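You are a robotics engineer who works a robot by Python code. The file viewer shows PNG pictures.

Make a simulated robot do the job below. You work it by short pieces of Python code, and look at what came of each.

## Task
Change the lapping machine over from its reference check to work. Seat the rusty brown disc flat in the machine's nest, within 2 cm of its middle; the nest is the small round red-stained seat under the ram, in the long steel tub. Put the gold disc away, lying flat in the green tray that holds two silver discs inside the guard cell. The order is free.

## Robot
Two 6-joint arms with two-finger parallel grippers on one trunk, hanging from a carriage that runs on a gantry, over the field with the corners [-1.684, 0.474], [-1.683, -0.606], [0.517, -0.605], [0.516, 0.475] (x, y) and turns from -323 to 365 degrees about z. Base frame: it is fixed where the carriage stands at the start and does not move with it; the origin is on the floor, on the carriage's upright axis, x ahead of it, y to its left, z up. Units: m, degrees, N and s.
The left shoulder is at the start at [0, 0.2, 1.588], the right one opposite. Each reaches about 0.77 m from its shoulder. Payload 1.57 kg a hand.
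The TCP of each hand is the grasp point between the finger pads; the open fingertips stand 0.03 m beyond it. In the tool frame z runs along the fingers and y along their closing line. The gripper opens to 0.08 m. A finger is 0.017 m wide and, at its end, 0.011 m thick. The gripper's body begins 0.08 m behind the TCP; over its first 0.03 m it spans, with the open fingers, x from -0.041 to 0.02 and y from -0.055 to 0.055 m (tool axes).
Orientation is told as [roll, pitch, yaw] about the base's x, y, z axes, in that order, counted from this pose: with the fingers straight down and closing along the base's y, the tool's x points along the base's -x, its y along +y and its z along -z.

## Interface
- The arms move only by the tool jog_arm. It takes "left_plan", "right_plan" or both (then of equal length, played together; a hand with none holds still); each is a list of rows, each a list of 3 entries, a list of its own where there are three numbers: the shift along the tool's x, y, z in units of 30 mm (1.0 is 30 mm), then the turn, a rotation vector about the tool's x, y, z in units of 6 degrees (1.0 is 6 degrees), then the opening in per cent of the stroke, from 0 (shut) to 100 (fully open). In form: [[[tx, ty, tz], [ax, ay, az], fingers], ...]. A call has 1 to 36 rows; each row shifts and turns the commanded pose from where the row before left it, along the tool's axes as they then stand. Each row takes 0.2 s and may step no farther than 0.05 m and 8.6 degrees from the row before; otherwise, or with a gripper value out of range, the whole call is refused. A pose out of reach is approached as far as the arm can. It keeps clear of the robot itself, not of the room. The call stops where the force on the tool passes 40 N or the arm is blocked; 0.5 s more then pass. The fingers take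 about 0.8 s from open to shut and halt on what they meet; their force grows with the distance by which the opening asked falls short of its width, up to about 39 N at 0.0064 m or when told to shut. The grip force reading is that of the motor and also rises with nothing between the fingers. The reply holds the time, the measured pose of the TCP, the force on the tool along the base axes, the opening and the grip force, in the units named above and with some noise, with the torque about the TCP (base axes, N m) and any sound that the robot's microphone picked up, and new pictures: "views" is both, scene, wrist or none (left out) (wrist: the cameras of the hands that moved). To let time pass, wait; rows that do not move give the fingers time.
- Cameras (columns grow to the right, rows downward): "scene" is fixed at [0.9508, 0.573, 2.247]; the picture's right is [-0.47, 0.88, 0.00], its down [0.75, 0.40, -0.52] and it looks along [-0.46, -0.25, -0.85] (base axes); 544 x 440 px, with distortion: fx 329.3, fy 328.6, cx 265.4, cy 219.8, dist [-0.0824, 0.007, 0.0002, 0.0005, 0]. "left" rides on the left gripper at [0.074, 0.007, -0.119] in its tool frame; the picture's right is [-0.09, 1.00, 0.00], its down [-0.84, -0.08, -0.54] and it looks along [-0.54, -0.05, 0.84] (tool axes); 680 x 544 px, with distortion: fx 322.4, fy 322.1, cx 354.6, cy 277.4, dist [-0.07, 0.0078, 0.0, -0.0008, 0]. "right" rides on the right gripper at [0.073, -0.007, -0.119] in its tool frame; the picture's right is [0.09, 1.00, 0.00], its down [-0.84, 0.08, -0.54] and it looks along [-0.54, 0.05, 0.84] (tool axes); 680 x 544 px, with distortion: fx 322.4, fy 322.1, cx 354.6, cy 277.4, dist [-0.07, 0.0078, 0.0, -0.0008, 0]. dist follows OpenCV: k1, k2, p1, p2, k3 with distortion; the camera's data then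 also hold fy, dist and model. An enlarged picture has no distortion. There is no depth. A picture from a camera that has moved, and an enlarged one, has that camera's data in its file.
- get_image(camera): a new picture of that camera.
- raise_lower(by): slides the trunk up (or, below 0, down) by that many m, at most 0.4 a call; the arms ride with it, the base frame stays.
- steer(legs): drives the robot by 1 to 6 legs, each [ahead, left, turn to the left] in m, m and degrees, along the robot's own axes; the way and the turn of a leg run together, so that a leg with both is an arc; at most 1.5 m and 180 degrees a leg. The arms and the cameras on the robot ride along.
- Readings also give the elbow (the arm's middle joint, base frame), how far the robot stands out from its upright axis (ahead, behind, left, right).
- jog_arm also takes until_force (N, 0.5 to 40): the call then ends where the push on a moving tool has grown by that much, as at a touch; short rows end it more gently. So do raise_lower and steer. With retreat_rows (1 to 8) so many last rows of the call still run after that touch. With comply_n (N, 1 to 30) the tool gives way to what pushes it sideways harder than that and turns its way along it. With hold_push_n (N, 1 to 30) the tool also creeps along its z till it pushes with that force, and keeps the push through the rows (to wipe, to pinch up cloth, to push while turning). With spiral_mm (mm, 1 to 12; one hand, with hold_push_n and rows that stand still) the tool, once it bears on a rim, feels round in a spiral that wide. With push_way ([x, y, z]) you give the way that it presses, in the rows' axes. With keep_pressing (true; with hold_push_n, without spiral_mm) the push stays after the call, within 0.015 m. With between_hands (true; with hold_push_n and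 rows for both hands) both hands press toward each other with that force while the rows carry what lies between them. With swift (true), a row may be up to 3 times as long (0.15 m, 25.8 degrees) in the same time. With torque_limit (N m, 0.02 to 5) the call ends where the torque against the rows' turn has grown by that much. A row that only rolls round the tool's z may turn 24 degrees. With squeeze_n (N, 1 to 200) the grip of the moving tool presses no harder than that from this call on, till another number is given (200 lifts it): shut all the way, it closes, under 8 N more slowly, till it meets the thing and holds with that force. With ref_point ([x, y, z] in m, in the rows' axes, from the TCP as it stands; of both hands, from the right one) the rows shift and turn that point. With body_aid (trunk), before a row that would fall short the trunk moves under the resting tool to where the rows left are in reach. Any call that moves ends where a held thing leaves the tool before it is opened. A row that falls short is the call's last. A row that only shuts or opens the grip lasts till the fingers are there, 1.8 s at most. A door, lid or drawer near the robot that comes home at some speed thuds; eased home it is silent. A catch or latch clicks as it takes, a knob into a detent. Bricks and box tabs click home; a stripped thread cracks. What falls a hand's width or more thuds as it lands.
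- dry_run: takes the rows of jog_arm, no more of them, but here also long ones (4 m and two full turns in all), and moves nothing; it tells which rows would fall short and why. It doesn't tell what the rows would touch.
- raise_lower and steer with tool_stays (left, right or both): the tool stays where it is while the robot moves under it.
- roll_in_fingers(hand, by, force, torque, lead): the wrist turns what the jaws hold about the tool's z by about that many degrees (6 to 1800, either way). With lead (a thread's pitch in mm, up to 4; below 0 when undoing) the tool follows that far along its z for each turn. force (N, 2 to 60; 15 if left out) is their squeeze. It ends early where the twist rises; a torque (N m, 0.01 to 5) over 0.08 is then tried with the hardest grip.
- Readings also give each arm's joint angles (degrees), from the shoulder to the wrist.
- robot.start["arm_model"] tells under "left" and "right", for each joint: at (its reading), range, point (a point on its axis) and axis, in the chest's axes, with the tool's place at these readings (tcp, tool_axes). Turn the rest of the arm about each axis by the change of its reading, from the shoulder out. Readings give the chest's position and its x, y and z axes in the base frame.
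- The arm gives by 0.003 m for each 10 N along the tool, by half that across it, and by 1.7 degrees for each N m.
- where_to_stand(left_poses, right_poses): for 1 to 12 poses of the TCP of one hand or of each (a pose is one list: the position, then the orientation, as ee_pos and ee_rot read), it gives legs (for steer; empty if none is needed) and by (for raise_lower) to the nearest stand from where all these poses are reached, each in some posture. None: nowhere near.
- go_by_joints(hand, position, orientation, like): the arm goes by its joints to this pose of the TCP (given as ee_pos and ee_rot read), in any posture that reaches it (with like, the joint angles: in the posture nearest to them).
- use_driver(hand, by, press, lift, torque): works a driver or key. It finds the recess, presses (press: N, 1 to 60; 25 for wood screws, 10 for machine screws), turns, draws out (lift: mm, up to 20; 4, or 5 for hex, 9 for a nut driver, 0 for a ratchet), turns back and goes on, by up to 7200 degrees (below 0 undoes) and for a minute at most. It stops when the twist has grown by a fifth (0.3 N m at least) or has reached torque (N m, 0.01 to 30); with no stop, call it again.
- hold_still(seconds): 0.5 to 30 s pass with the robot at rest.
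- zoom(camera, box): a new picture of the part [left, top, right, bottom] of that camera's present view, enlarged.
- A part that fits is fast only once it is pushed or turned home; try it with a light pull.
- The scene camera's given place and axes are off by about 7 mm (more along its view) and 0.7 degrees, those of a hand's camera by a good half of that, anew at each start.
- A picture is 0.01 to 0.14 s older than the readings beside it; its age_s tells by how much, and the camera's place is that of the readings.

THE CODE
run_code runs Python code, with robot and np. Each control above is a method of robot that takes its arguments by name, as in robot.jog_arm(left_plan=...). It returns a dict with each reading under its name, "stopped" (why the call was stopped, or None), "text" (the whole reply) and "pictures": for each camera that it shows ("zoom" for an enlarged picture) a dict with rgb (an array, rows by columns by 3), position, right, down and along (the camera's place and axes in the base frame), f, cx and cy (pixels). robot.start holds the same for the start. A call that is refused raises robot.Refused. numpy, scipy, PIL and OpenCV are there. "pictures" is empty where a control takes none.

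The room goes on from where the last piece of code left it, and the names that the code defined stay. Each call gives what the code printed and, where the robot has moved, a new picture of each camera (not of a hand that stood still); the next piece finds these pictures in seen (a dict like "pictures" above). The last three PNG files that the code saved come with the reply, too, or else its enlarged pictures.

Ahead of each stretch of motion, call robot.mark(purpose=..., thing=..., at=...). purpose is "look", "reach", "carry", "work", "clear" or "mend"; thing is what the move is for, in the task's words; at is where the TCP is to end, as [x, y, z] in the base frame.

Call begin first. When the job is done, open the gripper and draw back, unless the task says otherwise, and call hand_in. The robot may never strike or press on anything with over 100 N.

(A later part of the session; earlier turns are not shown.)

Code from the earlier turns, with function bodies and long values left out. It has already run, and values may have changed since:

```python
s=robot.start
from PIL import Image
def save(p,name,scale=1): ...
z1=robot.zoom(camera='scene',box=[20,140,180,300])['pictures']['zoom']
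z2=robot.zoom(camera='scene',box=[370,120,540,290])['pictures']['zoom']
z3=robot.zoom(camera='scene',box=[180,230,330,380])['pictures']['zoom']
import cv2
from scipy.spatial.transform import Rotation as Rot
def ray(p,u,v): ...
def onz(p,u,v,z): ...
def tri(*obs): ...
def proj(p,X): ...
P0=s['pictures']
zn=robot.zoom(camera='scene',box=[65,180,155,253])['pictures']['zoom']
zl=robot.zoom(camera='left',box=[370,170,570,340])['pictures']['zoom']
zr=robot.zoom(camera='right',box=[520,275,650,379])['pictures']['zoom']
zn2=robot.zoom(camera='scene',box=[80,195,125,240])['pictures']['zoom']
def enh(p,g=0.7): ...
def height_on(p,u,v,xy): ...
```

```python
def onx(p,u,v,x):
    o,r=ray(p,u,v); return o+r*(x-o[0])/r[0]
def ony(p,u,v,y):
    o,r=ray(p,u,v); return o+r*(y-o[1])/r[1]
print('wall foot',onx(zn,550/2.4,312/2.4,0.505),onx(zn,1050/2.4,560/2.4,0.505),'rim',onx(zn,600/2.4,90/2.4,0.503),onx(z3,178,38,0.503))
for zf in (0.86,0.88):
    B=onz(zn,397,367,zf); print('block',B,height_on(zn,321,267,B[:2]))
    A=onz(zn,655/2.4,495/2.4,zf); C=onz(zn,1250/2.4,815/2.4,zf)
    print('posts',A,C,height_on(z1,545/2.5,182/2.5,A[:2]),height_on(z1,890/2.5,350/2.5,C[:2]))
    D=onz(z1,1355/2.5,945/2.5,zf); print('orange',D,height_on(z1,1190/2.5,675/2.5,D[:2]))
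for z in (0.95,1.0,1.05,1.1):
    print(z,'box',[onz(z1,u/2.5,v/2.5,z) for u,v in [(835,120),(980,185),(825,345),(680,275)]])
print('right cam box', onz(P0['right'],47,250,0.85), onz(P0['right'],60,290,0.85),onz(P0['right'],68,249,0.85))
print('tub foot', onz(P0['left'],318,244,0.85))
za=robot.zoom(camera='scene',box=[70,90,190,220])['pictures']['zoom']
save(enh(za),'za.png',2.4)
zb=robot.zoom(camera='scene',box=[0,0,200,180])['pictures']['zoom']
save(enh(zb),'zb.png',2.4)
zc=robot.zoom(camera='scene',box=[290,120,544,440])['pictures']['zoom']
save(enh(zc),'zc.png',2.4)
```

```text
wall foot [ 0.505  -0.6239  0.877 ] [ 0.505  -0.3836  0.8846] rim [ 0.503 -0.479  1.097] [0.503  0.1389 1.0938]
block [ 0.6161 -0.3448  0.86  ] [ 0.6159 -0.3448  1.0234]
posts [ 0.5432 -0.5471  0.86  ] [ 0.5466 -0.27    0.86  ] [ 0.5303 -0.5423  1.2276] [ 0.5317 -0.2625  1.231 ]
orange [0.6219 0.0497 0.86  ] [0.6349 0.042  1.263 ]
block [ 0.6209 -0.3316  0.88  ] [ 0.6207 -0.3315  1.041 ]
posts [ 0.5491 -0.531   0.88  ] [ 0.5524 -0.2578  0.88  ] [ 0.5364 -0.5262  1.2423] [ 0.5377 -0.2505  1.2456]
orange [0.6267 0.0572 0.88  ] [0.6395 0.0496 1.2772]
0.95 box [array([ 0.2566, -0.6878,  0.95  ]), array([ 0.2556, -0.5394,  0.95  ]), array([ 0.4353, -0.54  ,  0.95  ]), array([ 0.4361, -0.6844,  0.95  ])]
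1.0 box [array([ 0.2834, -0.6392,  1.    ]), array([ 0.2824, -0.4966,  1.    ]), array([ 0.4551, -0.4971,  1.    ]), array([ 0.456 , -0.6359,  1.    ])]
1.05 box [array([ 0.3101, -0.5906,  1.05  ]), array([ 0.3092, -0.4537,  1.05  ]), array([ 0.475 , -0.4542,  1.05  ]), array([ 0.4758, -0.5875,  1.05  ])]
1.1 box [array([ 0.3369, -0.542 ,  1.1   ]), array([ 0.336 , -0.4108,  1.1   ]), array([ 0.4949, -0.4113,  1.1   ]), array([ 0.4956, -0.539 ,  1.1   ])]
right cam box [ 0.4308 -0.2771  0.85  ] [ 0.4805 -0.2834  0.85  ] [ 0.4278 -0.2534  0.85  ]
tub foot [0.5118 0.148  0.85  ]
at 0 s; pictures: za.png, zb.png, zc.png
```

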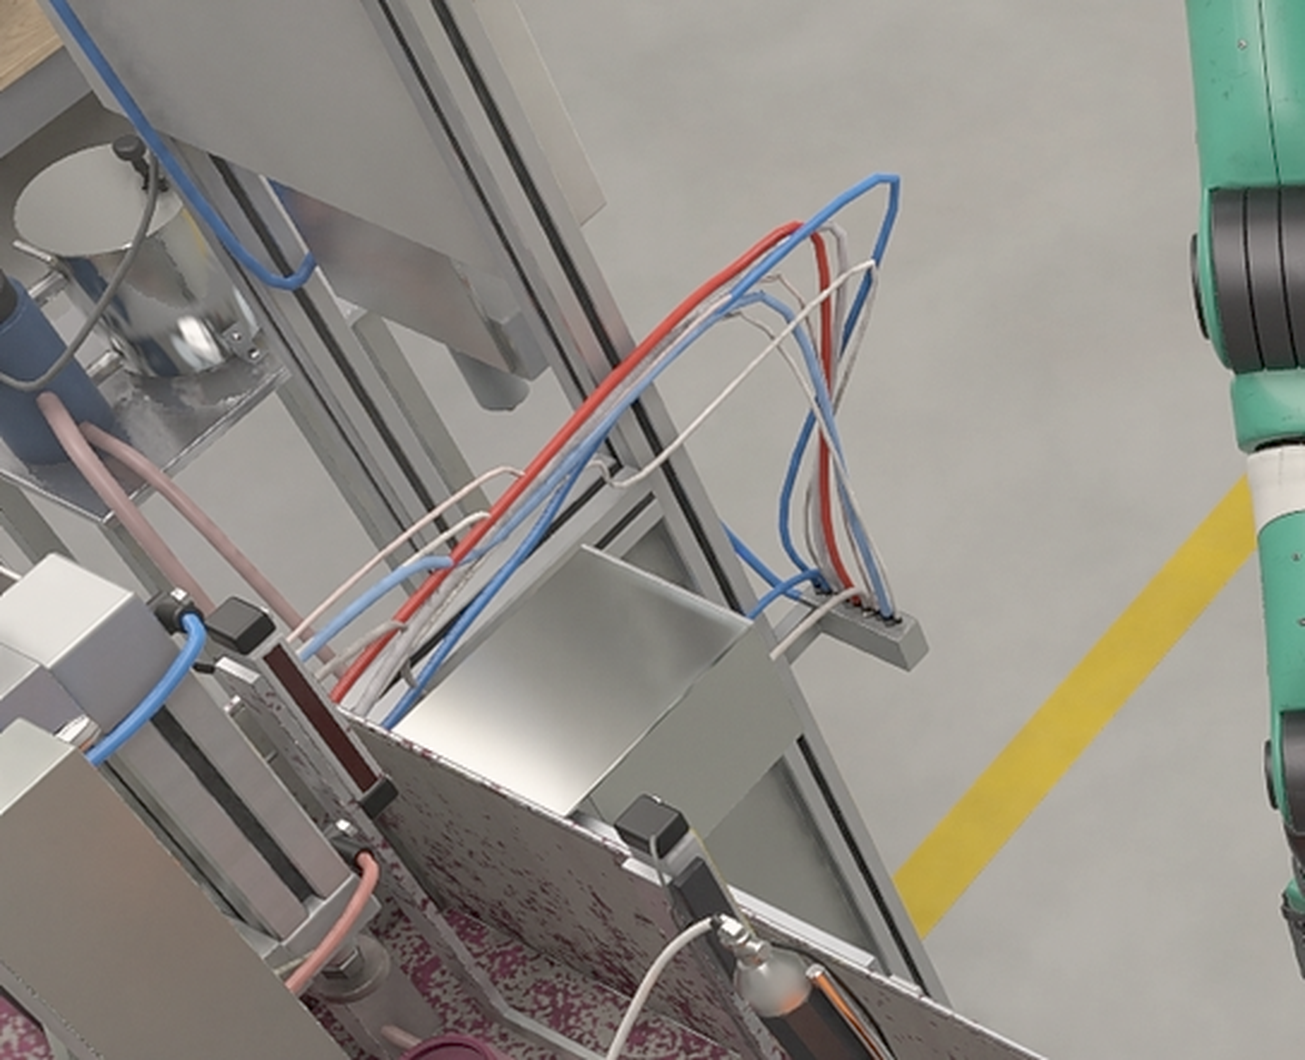

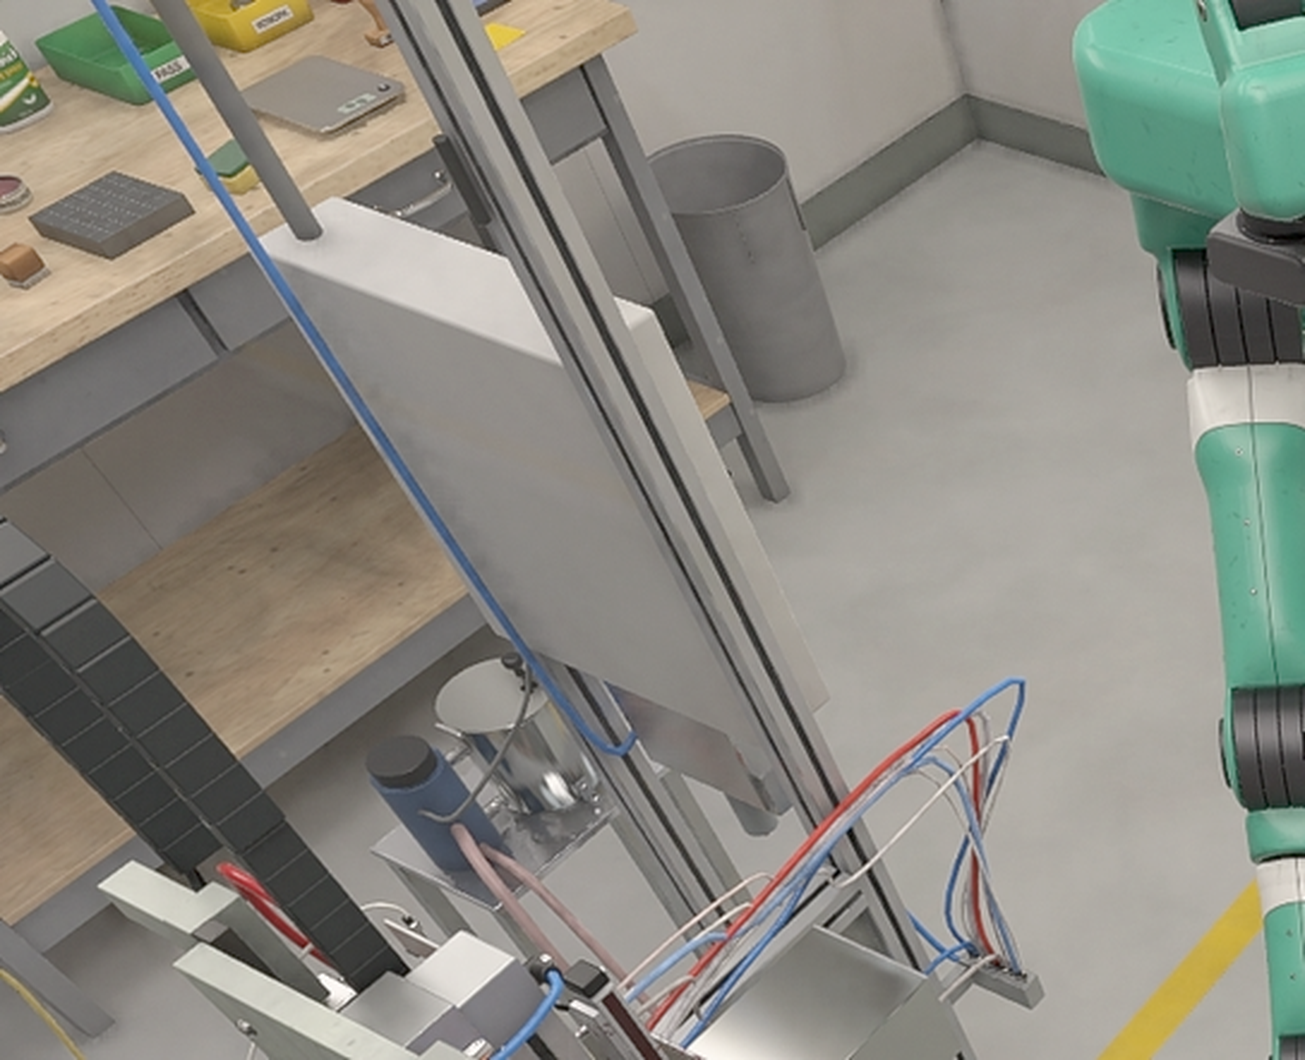

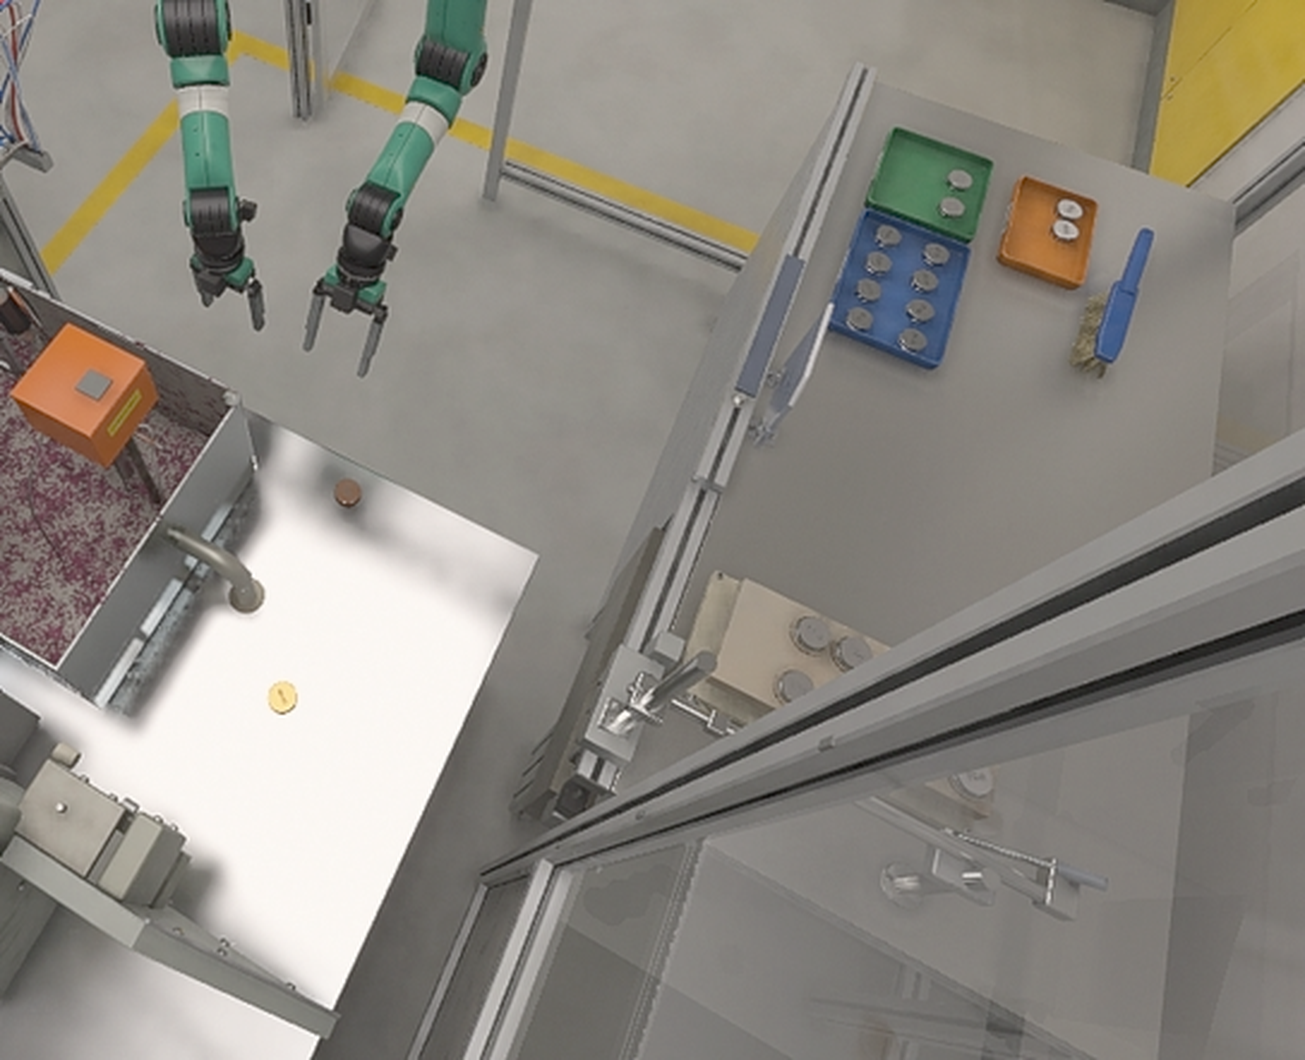

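```python
zh=robot.zoom(camera='scene',box=[195,165,285,245])['pictures']['zoom']
from PIL import ImageDraw
R0=np.array([[-1,0,0],[0,1,0],[0,0,-1.]])
def RR(rpy): return Rot.from_euler('xyz',rpy,degrees=True).as_matrix()@R0
def rpy(R): return Rot.from_matrix(R@R0.T).as_euler('xyz',degrees=True)
def overlay(p,pts,name,scale=2,lines=(),g=0.7,rot=False):
    im=Image.fromarray(enh(p,g).astype(np.uint8)); im=im.resize((int(im.width*scale),int(im.height*scale)),Image.LANCZOS); d=ImageDraw.Draw(im)
    if len(pts):
      for q in (proj(p,pts)+0.5)*scale: d.ellipse([q[0]-3,q[1]-3,q[0]+3,q[1]+3],outline='red')
    for L in lines:
        d.line([tuple(q) for q in (proj(p,L)+0.5)*scale],fill='yellow')
    if rot: im=im.rotate(180)
    im.save(name)
pts=[]
for h in ('left','right'):
    R=RR(s[h+'_ee_rot']);t=np.array(s[h+'_ee_pos'])
    pts+= [t+R@np.array(q) for q in [(0,0.045,0.03),(0,-0.045,0.03),(0.074,0,-0.119),(-0.041,0.055,-0.08),(-0.041,-0.055,-0.08),(-0.041,0.055,-0.11),(-0.041,-0.055,-0.11),(0,0,-0.225)]]
overlay(zh,pts,'zh.png',2.4)
zt=robot.zoom(camera='scene',box=[150,0,350,250])['pictures']['zoom'];save(enh(zt),'zt.png',2.4)
zt=robot.zoom(camera='left',box=[0,230,250,544])['pictures']['zoom'];save(np.rot90(enh(zt),2),'zt2.png',1.5)
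```

```text
at 0 s; pictures: zh.png, zt.png, zt2.png
```

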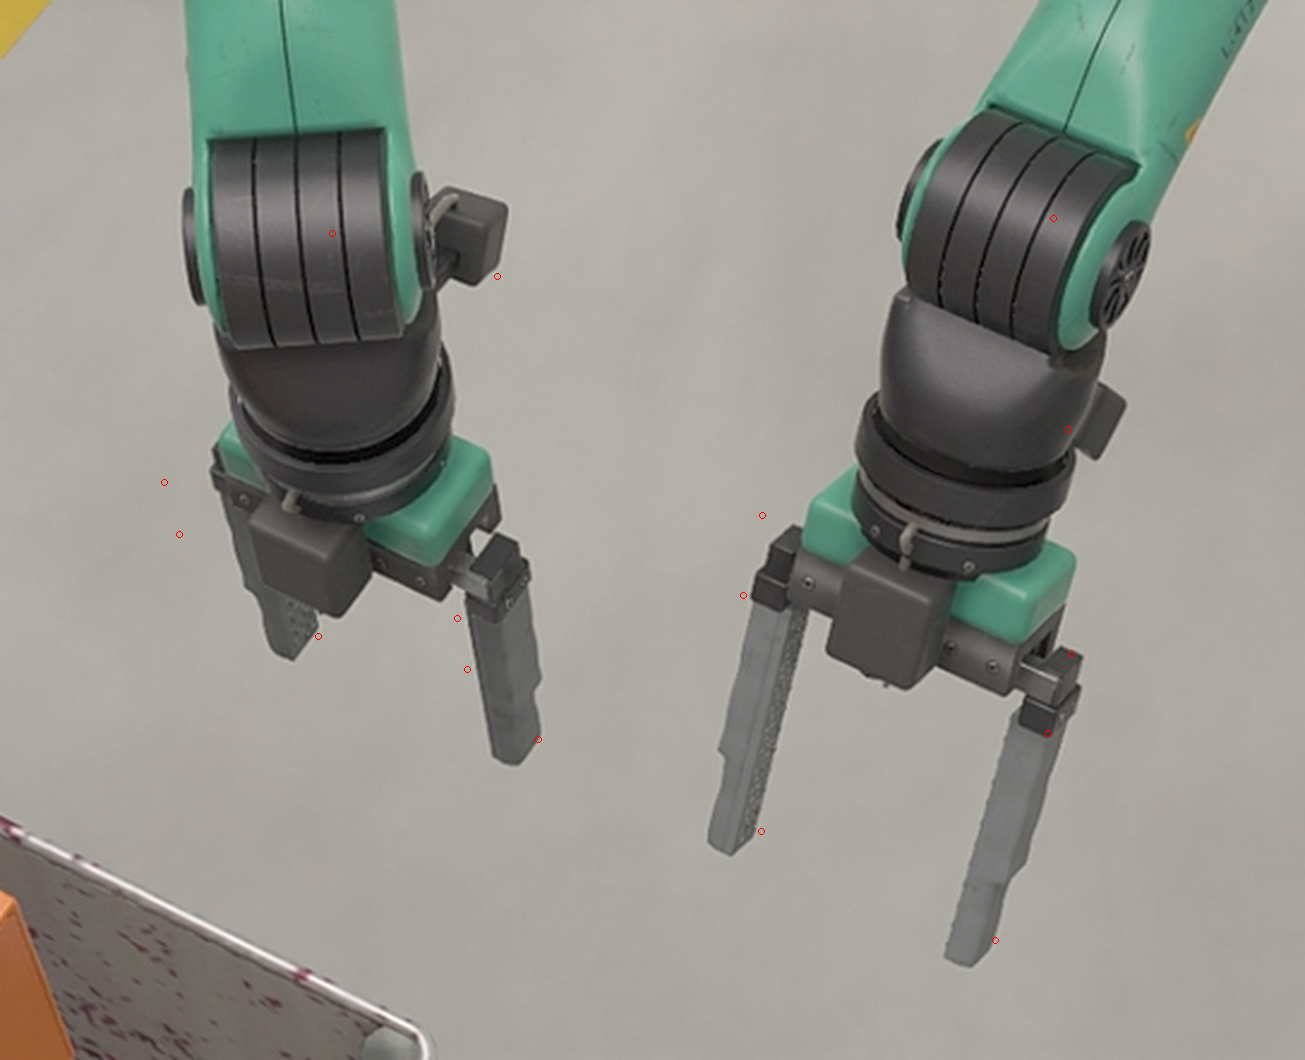

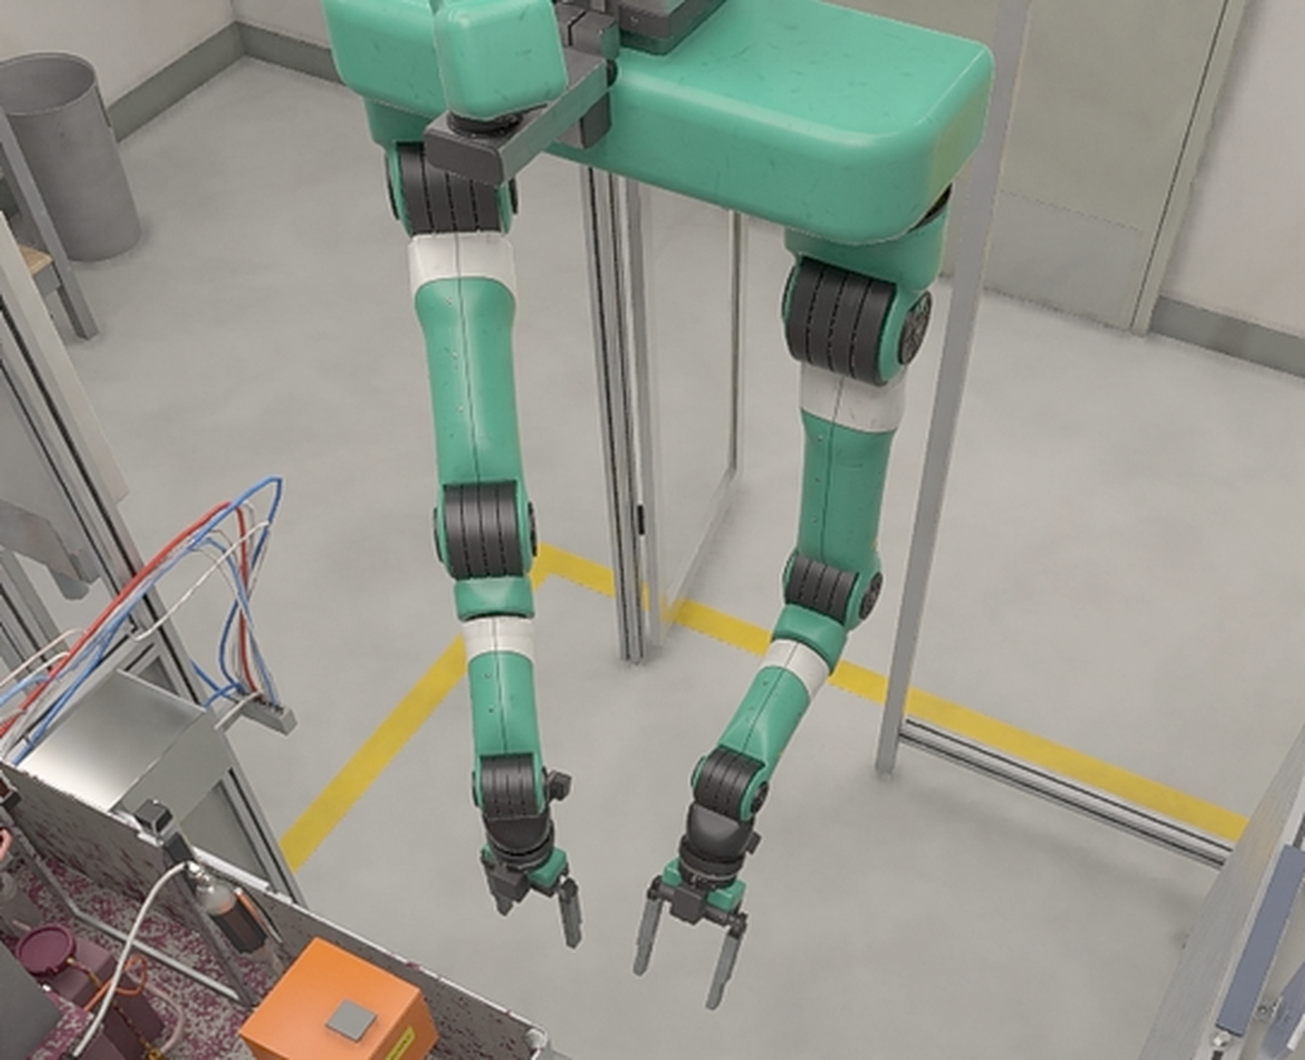

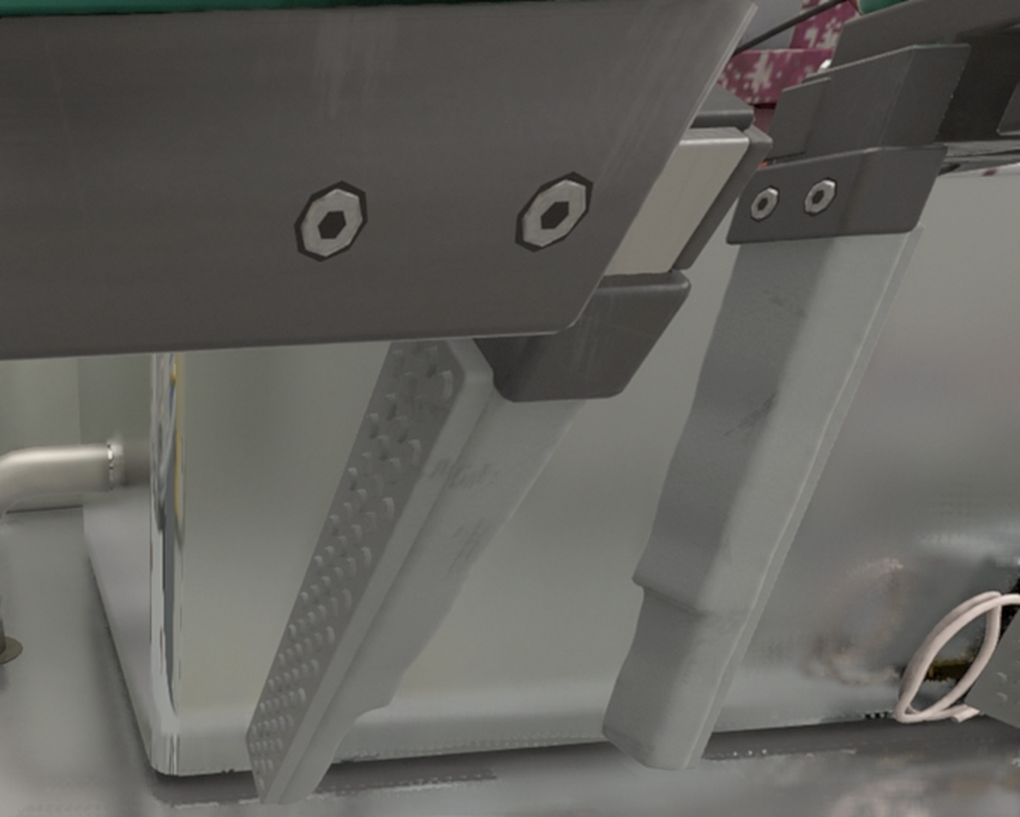

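```python
q1=robot.zoom(camera='scene',box=[165,215,255,288])['pictures']['zoom'];save(enh(q1),'q1.png',2.5)
q2=robot.zoom(camera='scene',box=[30,150,120,223])['pictures']['zoom'];save(enh(q2),'q2.png',2.5)
q3=robot.zoom(camera='left',box=[0,440,130,544])['pictures']['zoom'];save(np.rot90(enh(q3),2),'q3.png',2)
print(q1['rgb'].shape,q2['rgb'].shape,q3['rgb'].shape)
```

```text
(442, 544, 3) (442, 544, 3) (545, 680, 3)
at 0 s; pictures: q1.png, q2.png, q3.png
```

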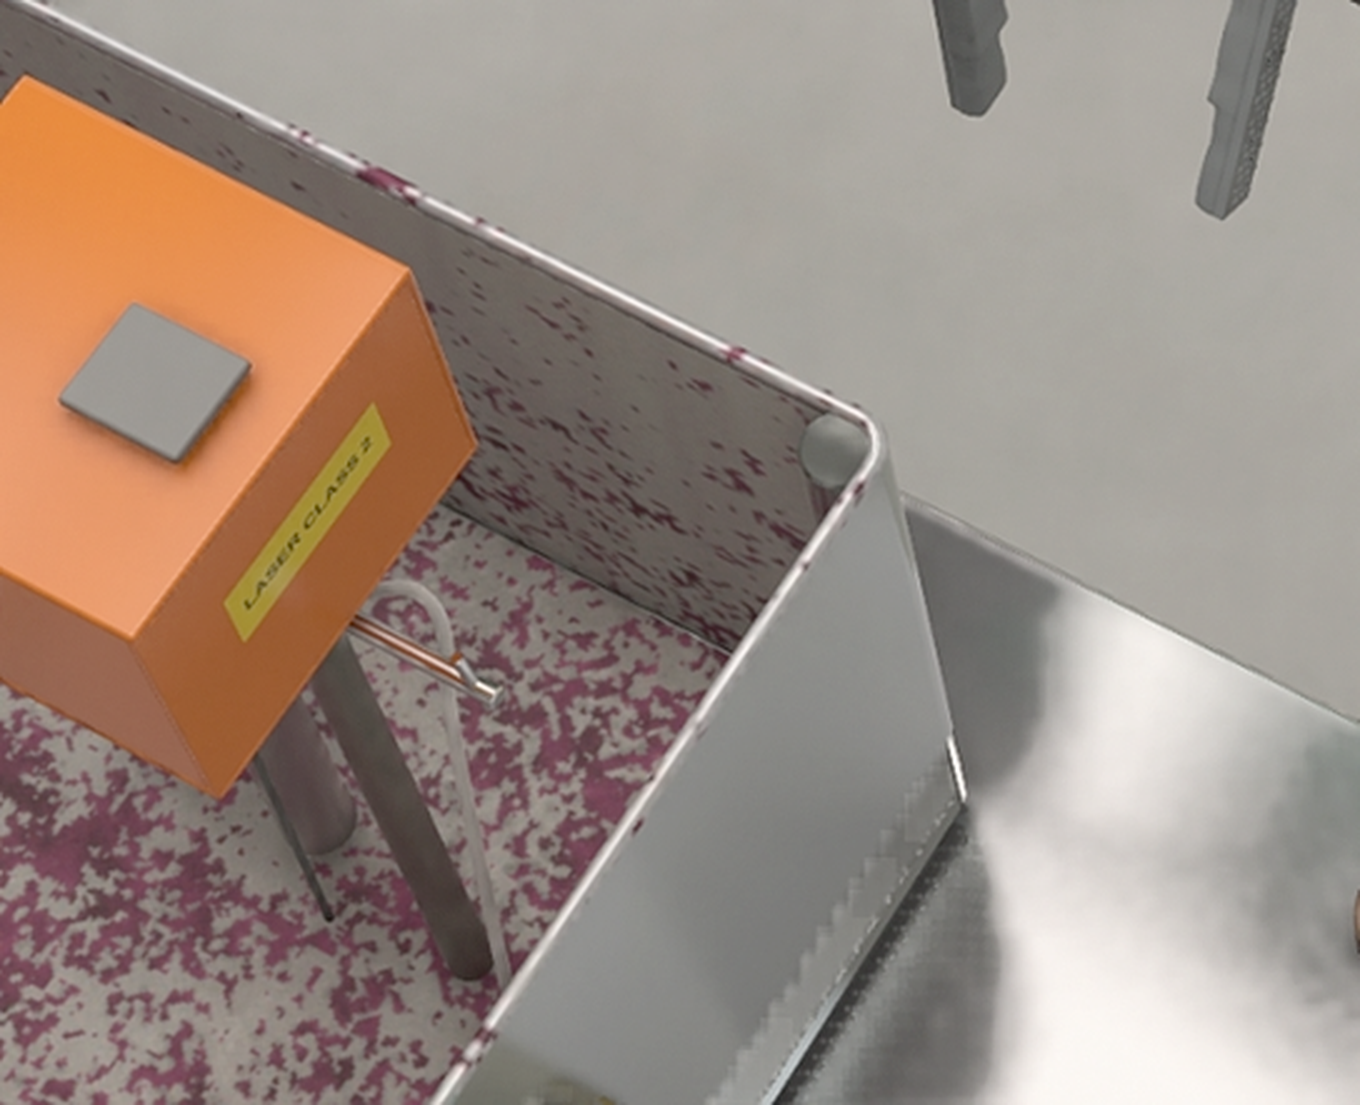

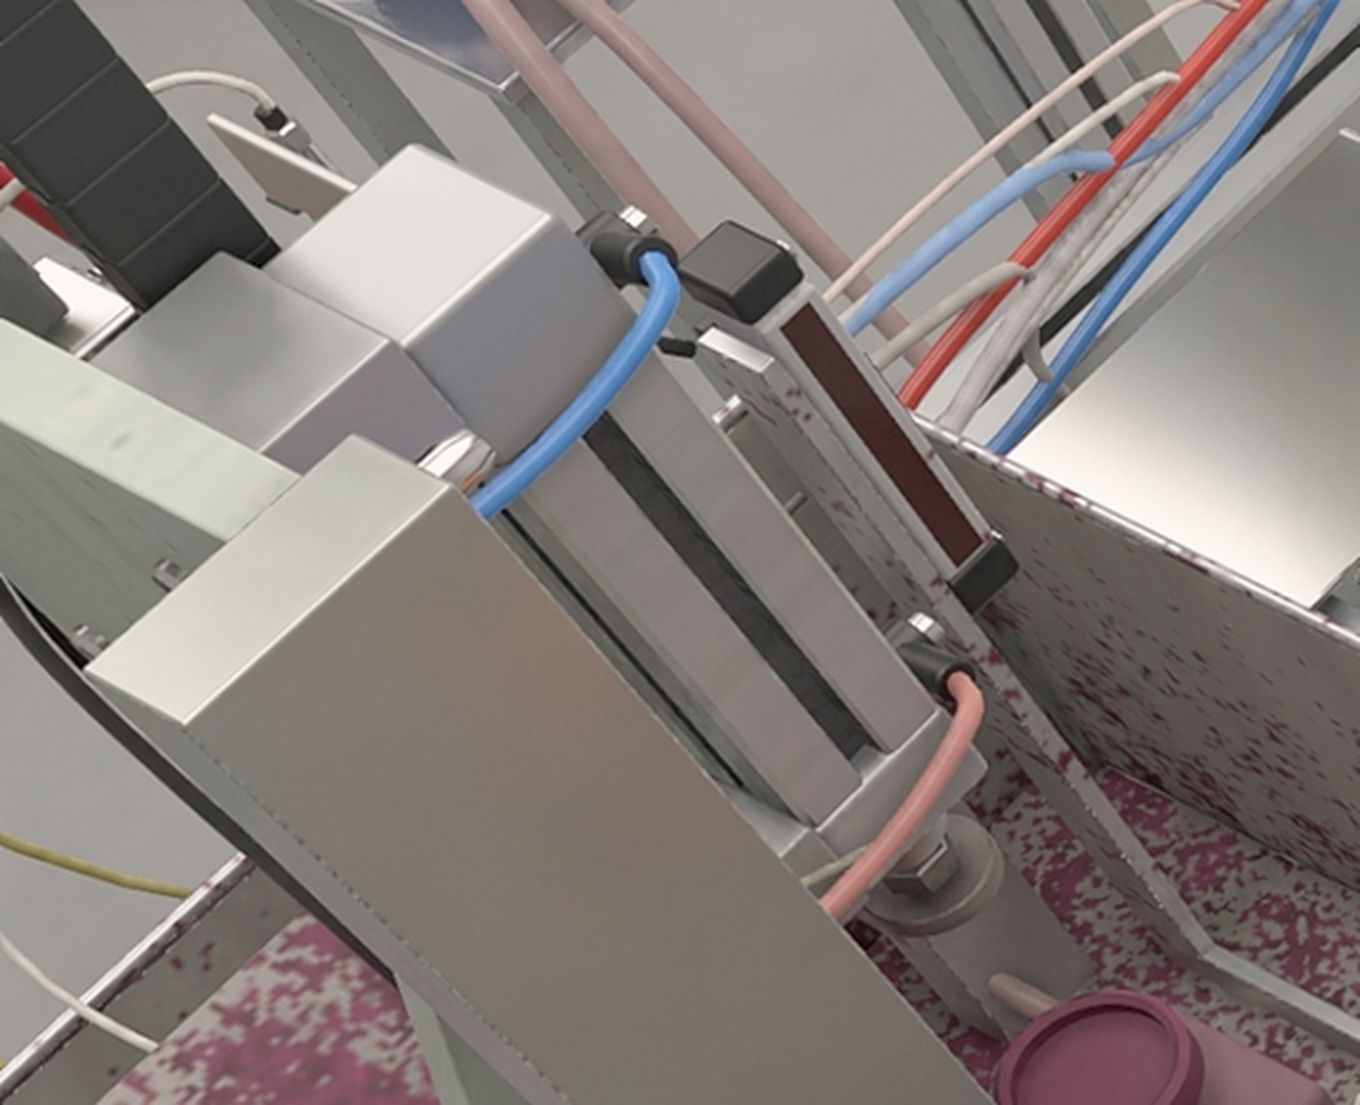

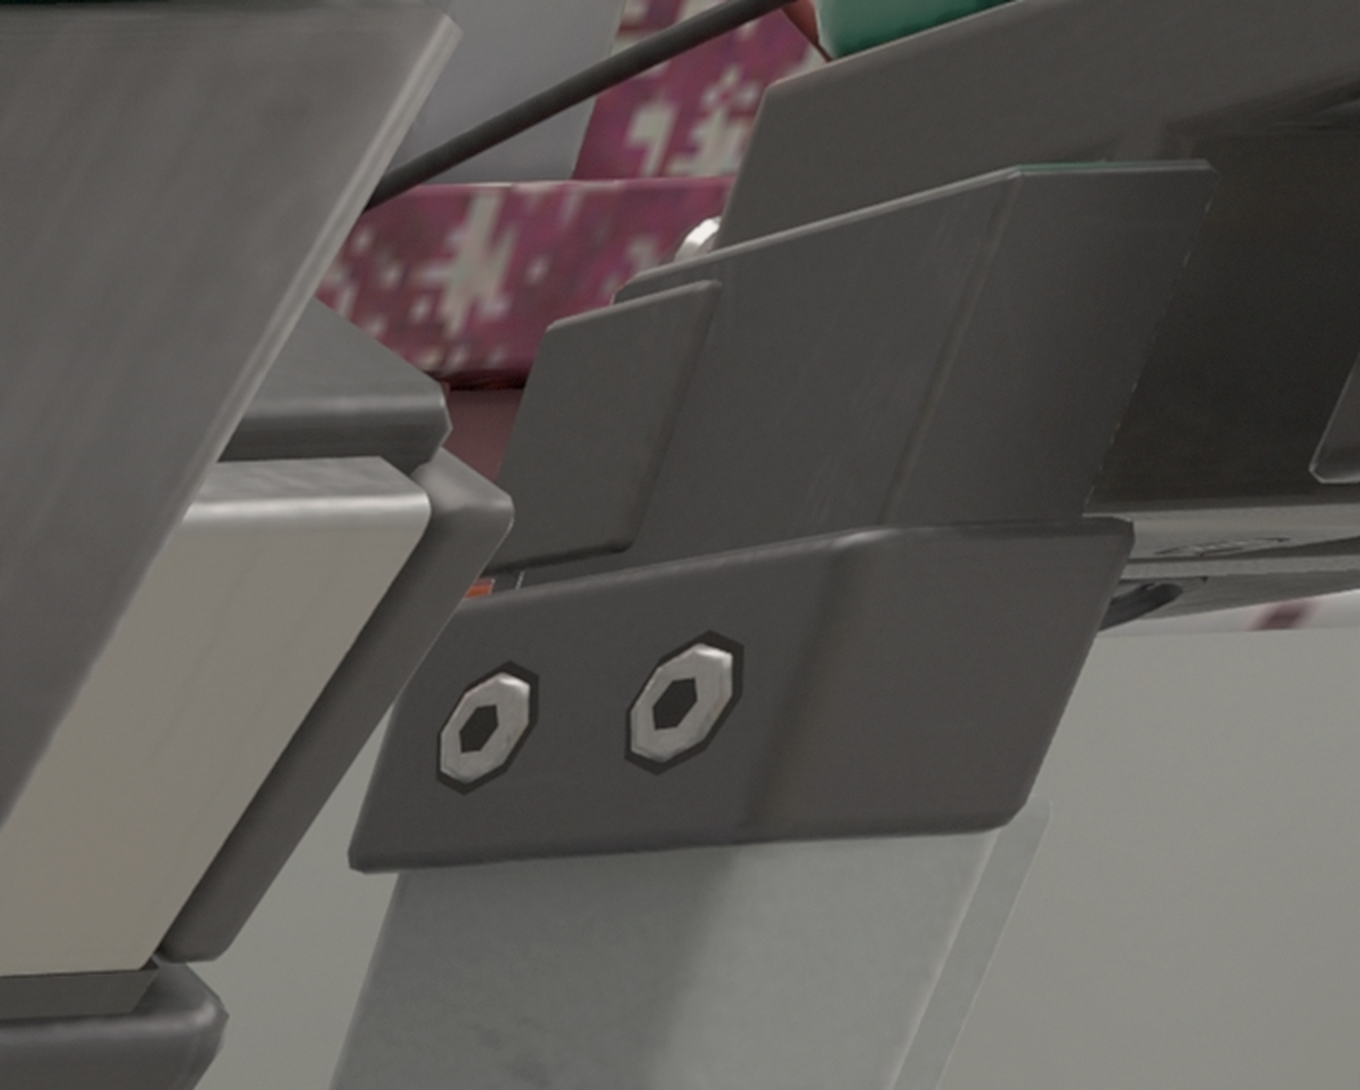

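```python
from scipy.optimize import least_squares
def px(u,v,sc): return (u/sc-0.5+0.5/sc, v/sc-0.5+0.5/sc)
def corr(p,c):
    # c: rotvec (cam axes), shift (cam axes)
    M=np.stack([p['right'],p['down'],p['along']],1); U,_,Vt=np.linalg.svd(M); M=U@Vt
    M2=M@Rot.from_rotvec(c[:3]).as_matrix()
    q=dict(p); q['right'],q['down'],q['along']=M2.T; q['position']=np.array(p['position'])+M@c[3:6]; return q
def tp(r,h,q): return np.array(r[h+'_ee_pos'])+RR(r[h+'_ee_rot'])@np.array(q,float)
fixed=[('scene',zh,px(286,649,2.4),tp(s,'right',(0,-0.0455,0.03)),2),('scene',zh,px(517,752,2.4),tp(s,'right',(0,0.0455,0.03)),2),
       ('scene',zh,px(729,843,2.4),tp(s,'left',(0,-0.0455,0.03)),2),('scene',zh,px(967,955,2.4),tp(s,'left',(0,0.0455,0.03)),2)]
free={'brown':[('scene',z3,(285,132),1),('right',zr,(350,280),2),('left',zl,(295,171),2)],
      'gold':[('scene',z3,(222,327),1),('left',zl,(300,481),1.5)],
      'flange':[('scene',z3,(188,231.5),1),('left',zl,(104,407),2)]}
cams=['scene','left','right']
def solve():
    names=list(free); X0=[tri(*[(p,*uv) for _,p,uv,_ in free[n]])[0] for n in names]
    def res(x):
        C={c:x[6*i:6*i+6] for i,c in enumerate(cams)}; r=[]
        r+=list(C['scene']/np.array([.007]*3+[.004,.004,.008]))
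        for h in ('left','right'): r+=list(C[h]/np.array([.004]*3+[.0025]*3))
        for c,p,uv,X,sg in fixed: r+=list((proj(corr(p,C[c]),X)[0]-uv)/sg)
        for i,n in enumerate(names):
            for c,p,uv,sg in free[n]: r+=list((proj(corr(p,C[c]),x[18+3*i:21+3*i])[0]-uv)/sg)
        return np.array(r)
    o=least_squares(res,np.r_[np.zeros(18),np.ravel(X0)],x_scale=0.01)
    return {c:o.x[6*i:6*i+6] for i,c in enumerate(cams)},{n:o.x[18+3*i:21+3*i] for i,n in enumerate(names)},o.fun
C,X,f=solve(); print(C,X,f.round(1),sep='\n')
S=lambda p:corr(p,C['scene'])
zt_=X['flange'][2]
B=onz(S(q1),*px(966,800,2.5),0.85); print('base corner',B,'top',height_on(S(q1),*px(884,432,2.5),B[:2]))
for xw in (0.50,0.505,0.51):
  print(xw,'rim left cam',onx(corr(q3,C['left']),679-1200/2,544-620/2,xw),'scene',onx(S(q1),*px(600,283,2.5),xw),onx(S(q2),*px(1200,560,2.5),xw),'foot',onx(S(q1),*px(600,585,2.5),xw+0.002),onx(S(q2),*px(1300,862,2.5),xw+0.002))
for zf in (0.855,0.87,0.885):
    B=onz(S(zn),397,367,zf); T=height_on(S(zn),*px(772,632,2.4),B[:2]); print('block',B,T, 'nest',onz(S(zn),229,258,T[2]+0.02))
```

```text
{'scene': array([ 0.0029,  0.0055, -0.0039,  0.0015, -0.0006, -0.0022]), 'left': array([-0.0005, -0.0043, -0.0001, -0.0038,  0.0002,  0.001 ]), 'right': array([-0.0002,  0.0022, -0.0002,  0.0016,  0.0001, -0.0012])}
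{'brown': array([0.4674, 0.2956, 0.8679]), 'gold': array([0.7632, 0.3573, 0.8694]), 'flange': array([0.669 , 0.2415, 0.8555])}
[ 0.4  0.8 -0.6  0.4 -0.1 -0.3 -0.1 -1.1 -0.  -1.5  0.1  0.4 -0.1  0.6 -0.   0.6  0.  -0.5  0.6 -0.4 -1.3  0.1  0.4  0.1 -0.1 -0.1  0.2  0.2  0.1
  0.  -0.3 -0.   0.2  0.  -0.1  0.   0.1  0.  -0.1  0. ]
base corner [0.4943 0.1505 0.85  ] top [0.4945 0.1504 1.0935]
0.5 rim left cam [ 0.5    -0.1464  1.0931] scene [0.5    0.0678 1.1128] [ 0.5    -0.4401  1.1124] foot [0.502  0.0299 0.8963] [ 0.502  -0.5051  0.8974]
0.505 rim left cam [ 0.505  -0.1522  1.0935] scene [0.505  0.0734 1.1254] [ 0.505  -0.4288  1.125 ] foot [0.507  0.0359 0.9114] [ 0.507  -0.4931  0.9124]
0.51 rim left cam [ 0.51   -0.1581  1.0939] scene [0.51  0.079 1.138] [ 0.51   -0.4176  1.1376] foot [0.512  0.042  0.9265] [ 0.512  -0.4811  0.9275]
block [ 0.6071 -0.3403  0.855 ] [ 0.6062 -0.3399  1.0232] nest [ 0.6412 -0.3889  1.0432]
block [ 0.6108 -0.3304  0.87  ] [ 0.6099 -0.3301  1.0364] nest [ 0.6446 -0.3784  1.0564]
block [ 0.6145 -0.3206  0.885 ] [ 0.6136 -0.3203  1.0496] nest [ 0.648  -0.3678  1.0696]
at 0 s; pictures: none, as the robot has not moved
```

```python
N=onz(S(zn2),*px(585,598,2.2),1.058); print('N',N)
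T=height_on(S(q2),*px(407,243,2.5),N[:2]); print('cyl top',T)
cs=[onz(S(q2),*px(u,v,2.5),T[2]) for u,v in [(412,145),(550,215),(405,343),(262,268)]]; print(cs)
print('cap bottom',height_on(S(q2),*px(987,768,2.5),cs[1][:2]),'cap top',height_on(S(q2),*px(938,712,2.5),cs[1][:2]))
print('fitting',[ony(S(q2),*px(u,v,2.5),N[1]) for u,v in [(925,622),(940,632),(905,655)]])
Pd=height_on(S(zn2),*px(328,288,2.2),N[:2]); print('pad top',Pd,np.linalg.norm(onz(S(zn2),*px(430,268,2.2),Pd[2])-Pd))
print('nest outer/inner',np.linalg.norm(onz(S(zn2),*px(733,570,2.2),N[2])-N),np.linalg.norm(onz(S(zn2),*px(712,573,2.2),N[2])-N))
E=onz(S(zn2),*px(535,514,2.2),N[2]); print('depth',N[2]-height_on(S(zn2),*px(543,525,2.2),E[:2])[2])
E=onz(S(zn2),*px(700,655,2.2),N[2]); print('outer h',N[2]-height_on(S(zn2),*px(720,680,2.2),E[:2])[2])
zrc=corr(zr,C['right']); E=onz(zrc,318,232,0.868); print('disc h',0.868-height_on(zrc,290,192,E[:2])[2],'d',np.linalg.norm(onz(zrc,258,320,0.868)-onz(zrc,440,241,0.868)))
AM=s['arm_model']
def fk(h,q):
    m=AM[h]; R=np.eye(3); t=np.zeros(3); pts=[]
    for i in range(7):
        a=np.array(m['axis'][i]); p=np.array(m['point'][i]); pts.append(R@p+t)
        if np.linalg.norm(a)<.5: continue
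        Ri=Rot.from_rotvec(a/np.linalg.norm(a)*np.radians(q[i]-m['at'][i])).as_matrix()
        t=t+R@(p-Ri@p); R=R@Ri
    return R@np.array(m['tcp'])+t, R@np.array(m['tool_axes']).T, pts
def ik(h,pos,R,chest,head=0,q0=None):
    Rc=Rot.from_euler('z',head,degrees=True).as_matrix(); p=Rc.T@(np.array(pos)-chest); Rl=Rc.T@R
    idx=[0,1,3,4,5,6]; rg=np.array(AM[h]['range'])[idx]
    q0=np.array(q0 if q0 is not None else [0,10,0,60,0,-30,0],float)
    def full(x): q=np.zeros(7); q[idx]=x; return q
    def res(x):
        t,Rr,_=fk(h,full(x)); return np.r_[(t-p),0.2*Rot.from_matrix(Rr@Rl.T).as_rotvec()]
    o=least_squares(res,np.clip(q0[idx],rg[:,0]+.01,rg[:,1]-.01),bounds=(rg[:,0],rg[:,1]),xtol=1e-12,ftol=1e-12,gtol=1e-12)
    q=full(o.x); pts=[Rc@a+chest for a in fk(h,q)[2]]
    return q.round(1),round(float(np.linalg.norm(o.fun)),4),pts[3],pts[5]
def grasp_tcp(c,zc,tilt,yaw,back=0.001):
    R=RR([0,-tilt,yaw]); d=np.array([np.cos(np.radians(yaw)),np.sin(np.radians(yaw)),0])
    Cc=np.array([c[0],c[1],zc])-back*d
    return Cc-R@np.array([0.0085,0,0.03]),R
for chest in ([0.26,0.23,1.43],[0.25,0.26,1.44]):
  chest=np.array(chest)
  for h,c,tilt in (('right',X['brown'],41),('left',X['gold'],35)):
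    sh=chest+[0,0.2 if h=='left' else -0.2,0]; yaw=np.degrees(np.arctan2(c[1]-sh[1],c[0]-sh[0]))
    g,R=grasp_tcp(c,0.859,tilt,yaw)
    print(h,round(yaw,1),g,ik(h,g,R,chest),'\n    pre',ik(h,g-0.07*R[:,2],R,chest))
```

```text
N [ 0.6451 -0.379   1.058 ]
cyl top [ 0.6463 -0.3794  1.4381]
[array([ 0.6235, -0.4025,  1.4381]), array([ 0.6239, -0.3565,  1.4381]), array([ 0.6686, -0.356 ,  1.4381]), array([ 0.6681, -0.4033,  1.4381])]
cap bottom [ 0.6225 -0.356   1.2081] cap top [ 0.6235 -0.3564  1.2361]
fitting [array([ 0.6032, -0.379 ,  1.2391]), array([ 0.6015, -0.379 ,  1.2326]), array([ 0.6131, -0.379 ,  1.2355])]
pad top [ 0.6455 -0.3791  1.1704] 0.01835924179267102
nest outer/inner 0.0287837187307522 0.024687604050231175
depth 0.004069659882855792
outer h 0.009833074402950448
disc h 0.012674219835124956 d 0.039861614247391125
right 52.0 [0.4586 0.2844 0.8872] (array([-51.9, -16. ,   0. ,  96.3,   0.1, -39.3,  -0.1]), 0.0, array([ 0.2283, -0.01  ,  1.1296]), array([0.3678, 0.1681, 1.057 ])) 
    pre (array([-51.9, -26.7,   0. , 116.5,   0.1, -48.8,  -0.1]), 0.0, array([ 0.1945, -0.0531,  1.1443]), array([0.3395, 0.1319, 1.1099]))
left -8.2 [0.7521 0.3589 0.8884] (array([ -8.2,  23. ,   0. ,  52.5,   0.1, -40.4,  -0.1]), 0.0, array([0.4074, 0.4085, 1.1642]), array([0.6243, 0.3774, 1.0728])) 
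    pre (array([ -8.1,   9.6,   0. ,  83.4,   0.1, -55. ,  -0.1]), 0.0128, array([0.3428, 0.4177, 1.137 ]), array([0.5769, 0.3842, 1.1162]))
right 47.3 [0.4577 0.2851 0.8872] (array([-47.2, -18.3,   0. ,  95.5,   0.1, -36.2,  -0.2]), 0.0, array([0.2069, 0.0139, 1.1419]), array([0.3577, 0.1767, 1.057 ])) 
    pre (array([-47.2, -29.4,   0. , 115.4,   0.1, -45. ,  -0.2]), 0.0, array([ 0.1686, -0.0274,  1.1598]), array([0.3265, 0.1429, 1.1099]))
left -11.3 [0.7522 0.3595 0.8884] (array([-11.2,  29.5,   0. ,  38.3,   0.1, -32.7,  -0.1]), 0.0, array([0.4247, 0.4248, 1.1928]), array([0.6256, 0.3848, 1.0728])) 
    pre (array([-11.2,  13.8,   0. ,  77.3,   0.1, -55. ,  -0.1]), 0.0048, array([0.3526, 0.4392, 1.1538]), array([0.5837, 0.3932, 1.125 ]))
at 0 s; pictures: none, as the robot has not moved
```

```python
from scipy.interpolate import PchipInterpolator
last=s
def cur(h): return np.array(last[h+'_ee_pos'],float),RR(last[h+'_ee_rot'])
def poses(h,wps,n,ease=True):
    p0,Rs=cur(h); P=[p0]+[np.array(w[0],float) for w in wps]; Rl=[Rs]+[w[1] for w in wps]
    V=[Rot.from_matrix(R@Rs.T).as_rotvec() for R in Rl]
    Y=np.hstack([P,V]); d=np.r_[0,np.cumsum(np.linalg.norm(np.diff(Y,axis=0)*[1,1,1,.2,.2,.2],axis=1)+1e-6)]
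    f=PchipInterpolator(d/d[-1],Y); u=np.arange(1,n+1)/n
    if ease: u=0.3*u+0.7*(0.5-0.5*np.cos(np.pi*u))
    return [(y[:3],Rot.from_rotvec(y[3:]).as_matrix()@Rs) for y in f(u)]
def rows(h,wps,n,g,g0=None,ease=True):
    p,R=cur(h); out=[]
    for i,(p2,R2) in enumerate(poses(h,wps,n,ease)):
        gi=g if g0 is None else g0+(g-g0)*min(1,(i+1)/max(1,min(n,4)))
        out.append([(R.T@(p2-p)/0.03).tolist(),(np.degrees(Rot.from_matrix(R.T@R2).as_rotvec())/6).tolist(),float(gi)]); p,R=p2,R2
    return out
def still(n,g): return [[[0,0,0],[0,0,0],float(g)] for _ in range(n)]
def do(r):
    global last
    last=r; print(r['text']); return r
stand=np.array([0.26,0.27,1.44]); shift=stand-np.array(s['chest position'])
gR,RRg=grasp_tcp(X['brown'],0.859,39,47.5); preR=gR-0.06*RRg[:,2]
wR=[(preR-shift,RRg)]; wL=[(np.array([0.40,0.21,1.07]),RR([0,-44,0]))]
ch=np.array(s['chest position'])
for h,w in (('right',wR),('left',wL)):
    q=s[h+'_joint angles']
    for p,R in poses(h,w,12):
        q,e,el,wr=ik(h,p,R,ch,0,q); print(h,p,q,e,el)
pl=dict(left_plan=rows('left',wL,12,100),right_plan=rows('right',wR,12,100))
print(robot.dry_run(**pl)['text'])
```

```text
right [0.3305 0.0212 1.0024] [-34.   46.7   0.    2.   -0.3 -48.2  32.5] 0.0052 [ 0.2025 -0.0638  1.405 ]
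right [0.3207 0.0191 1.0074] [-34.7  46.4   0.    2.   -0.8 -47.9  30.9] 0.0183 [ 0.1999 -0.0616  1.4038]
right [0.3076 0.0163 1.0141] [-35.8  46.    0.    2.   -1.5 -47.5  28.8] 0.036 [ 0.1962 -0.0586  1.4021]
right [0.2917 0.0129 1.0222] [-37.2  45.5   0.    2.   -2.3 -46.9  26.4] 0.0572 [ 0.1913 -0.055   1.3999]
right [0.2739 0.0091 1.0313] [-38.9  44.9   0.    2.   -3.3 -46.   23.9] 0.0809 [ 0.1852 -0.0507  1.3971]
right [0.255  0.0051 1.0409] [-41.1  44.    0.    2.   -4.5 -44.9  21.8] 0.1058 [ 0.1775 -0.0457  1.3937]
right [0.2362 0.0011 1.0505] [-44.1  43.    0.    2.   -7.3 -43.4  21.9] 0.1303 [ 0.1665 -0.039   1.3896]
right [ 0.2184 -0.0027  1.0596] [-62.3  37.    0.    2.  -42.6 -41.6  67.4] 0.1525 [ 0.0977 -0.0149  1.3664]
right [ 0.2025 -0.0061  1.0677] [ -61.3   11.3    0.     2.  -150.7  -49.4  172. ] 0.1557 [ 0.0448 -0.1192  1.2977]
right [ 0.1893 -0.0089  1.0744] [ -64.4    8.9    0.     2.  -151.7  -55.   172. ] 0.1552 [ 0.0351 -0.1279  1.2941]
right [ 0.1796 -0.011   1.0794] [ -62.9    8.3    0.     2.  -156.1  -55.   172. ] 0.1552 [ 0.0357 -0.1313  1.2934]
right [ 0.1735 -0.0123  1.0825] [ -62.     8.     0.     2.  -158.9  -55.   172. ] 0.1557 [ 0.036  -0.1333  1.293 ]
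left [0.3224 0.2004 1.0023] [  0.2  -8.2   0.   85.3   0.1 -47.8  -0.2] 0.0 [-0.0093  0.1993  1.2837]
left [0.3272 0.201  1.0065] [  0.4  -8.    0.   85.8   0.2 -47.5  -0.4] 0.0 [-0.0085  0.1992  1.2836]
left [0.3337 0.2018 1.0122] [  0.6  -7.8   0.   86.4   0.4 -47.1  -0.7] 0.0 [-0.0074  0.1992  1.2836]
left [0.3416 0.2028 1.019 ] [  0.9  -7.5   0.   87.    0.6 -46.6  -1.1] 0.0 [-0.0058  0.1992  1.2836]
left [0.3504 0.2038 1.0267] [  1.1  -7.1   0.   87.7   0.9 -46.   -1.5] 0.0 [-0.0037  0.1992  1.2835]
left [0.3597 0.205  1.0349] [  1.4  -6.7   0.   88.3   1.2 -45.3  -1.9] 0.0 [-0.0013  0.1993  1.2835]
left [0.369  0.2062 1.043 ] [  1.7  -6.2   0.   88.7   1.5 -44.5  -2.3] 0.0 [0.0014 0.1993 1.2835]
left [0.3778 0.2072 1.0507] [  1.9  -5.6   0.   89.1   1.8 -43.7  -2.7] 0.0 [0.0042 0.1994 1.2835]
left [0.3857 0.2082 1.0575] [  2.2  -5.1   0.   89.3   2.1 -43.   -3.1] 0.0 [0.0069 0.1995 1.2836]
left [0.3922 0.209  1.0632] [  2.3  -4.7   0.   89.5   2.3 -42.3  -3.4] 0.0 [0.0092 0.1997 1.2836]
left [0.397  0.2096 1.0674] [  2.5  -4.3   0.   89.6   2.5 -41.8  -3.7] 0.0 [0.011  0.1997 1.2837]
left [0.4  0.21 1.07] [  2.5  -4.1   0.   89.6   2.6 -41.5  -3.8] 0.0 [0.0122 0.1998 1.2837]
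right hand would fall short: row 1, 2, 3, 4, 5, 6, 7, 8, 9, 10, 11, 12 (row 1: joint 3 at its end (1 is at the shoulder); short by 0.005 m and 1.0 degrees; another posture of the arm reaches the last pose; with body_aid the robot looks for a place from which the rows are in reach)
at 0 s; pictures: scene
```

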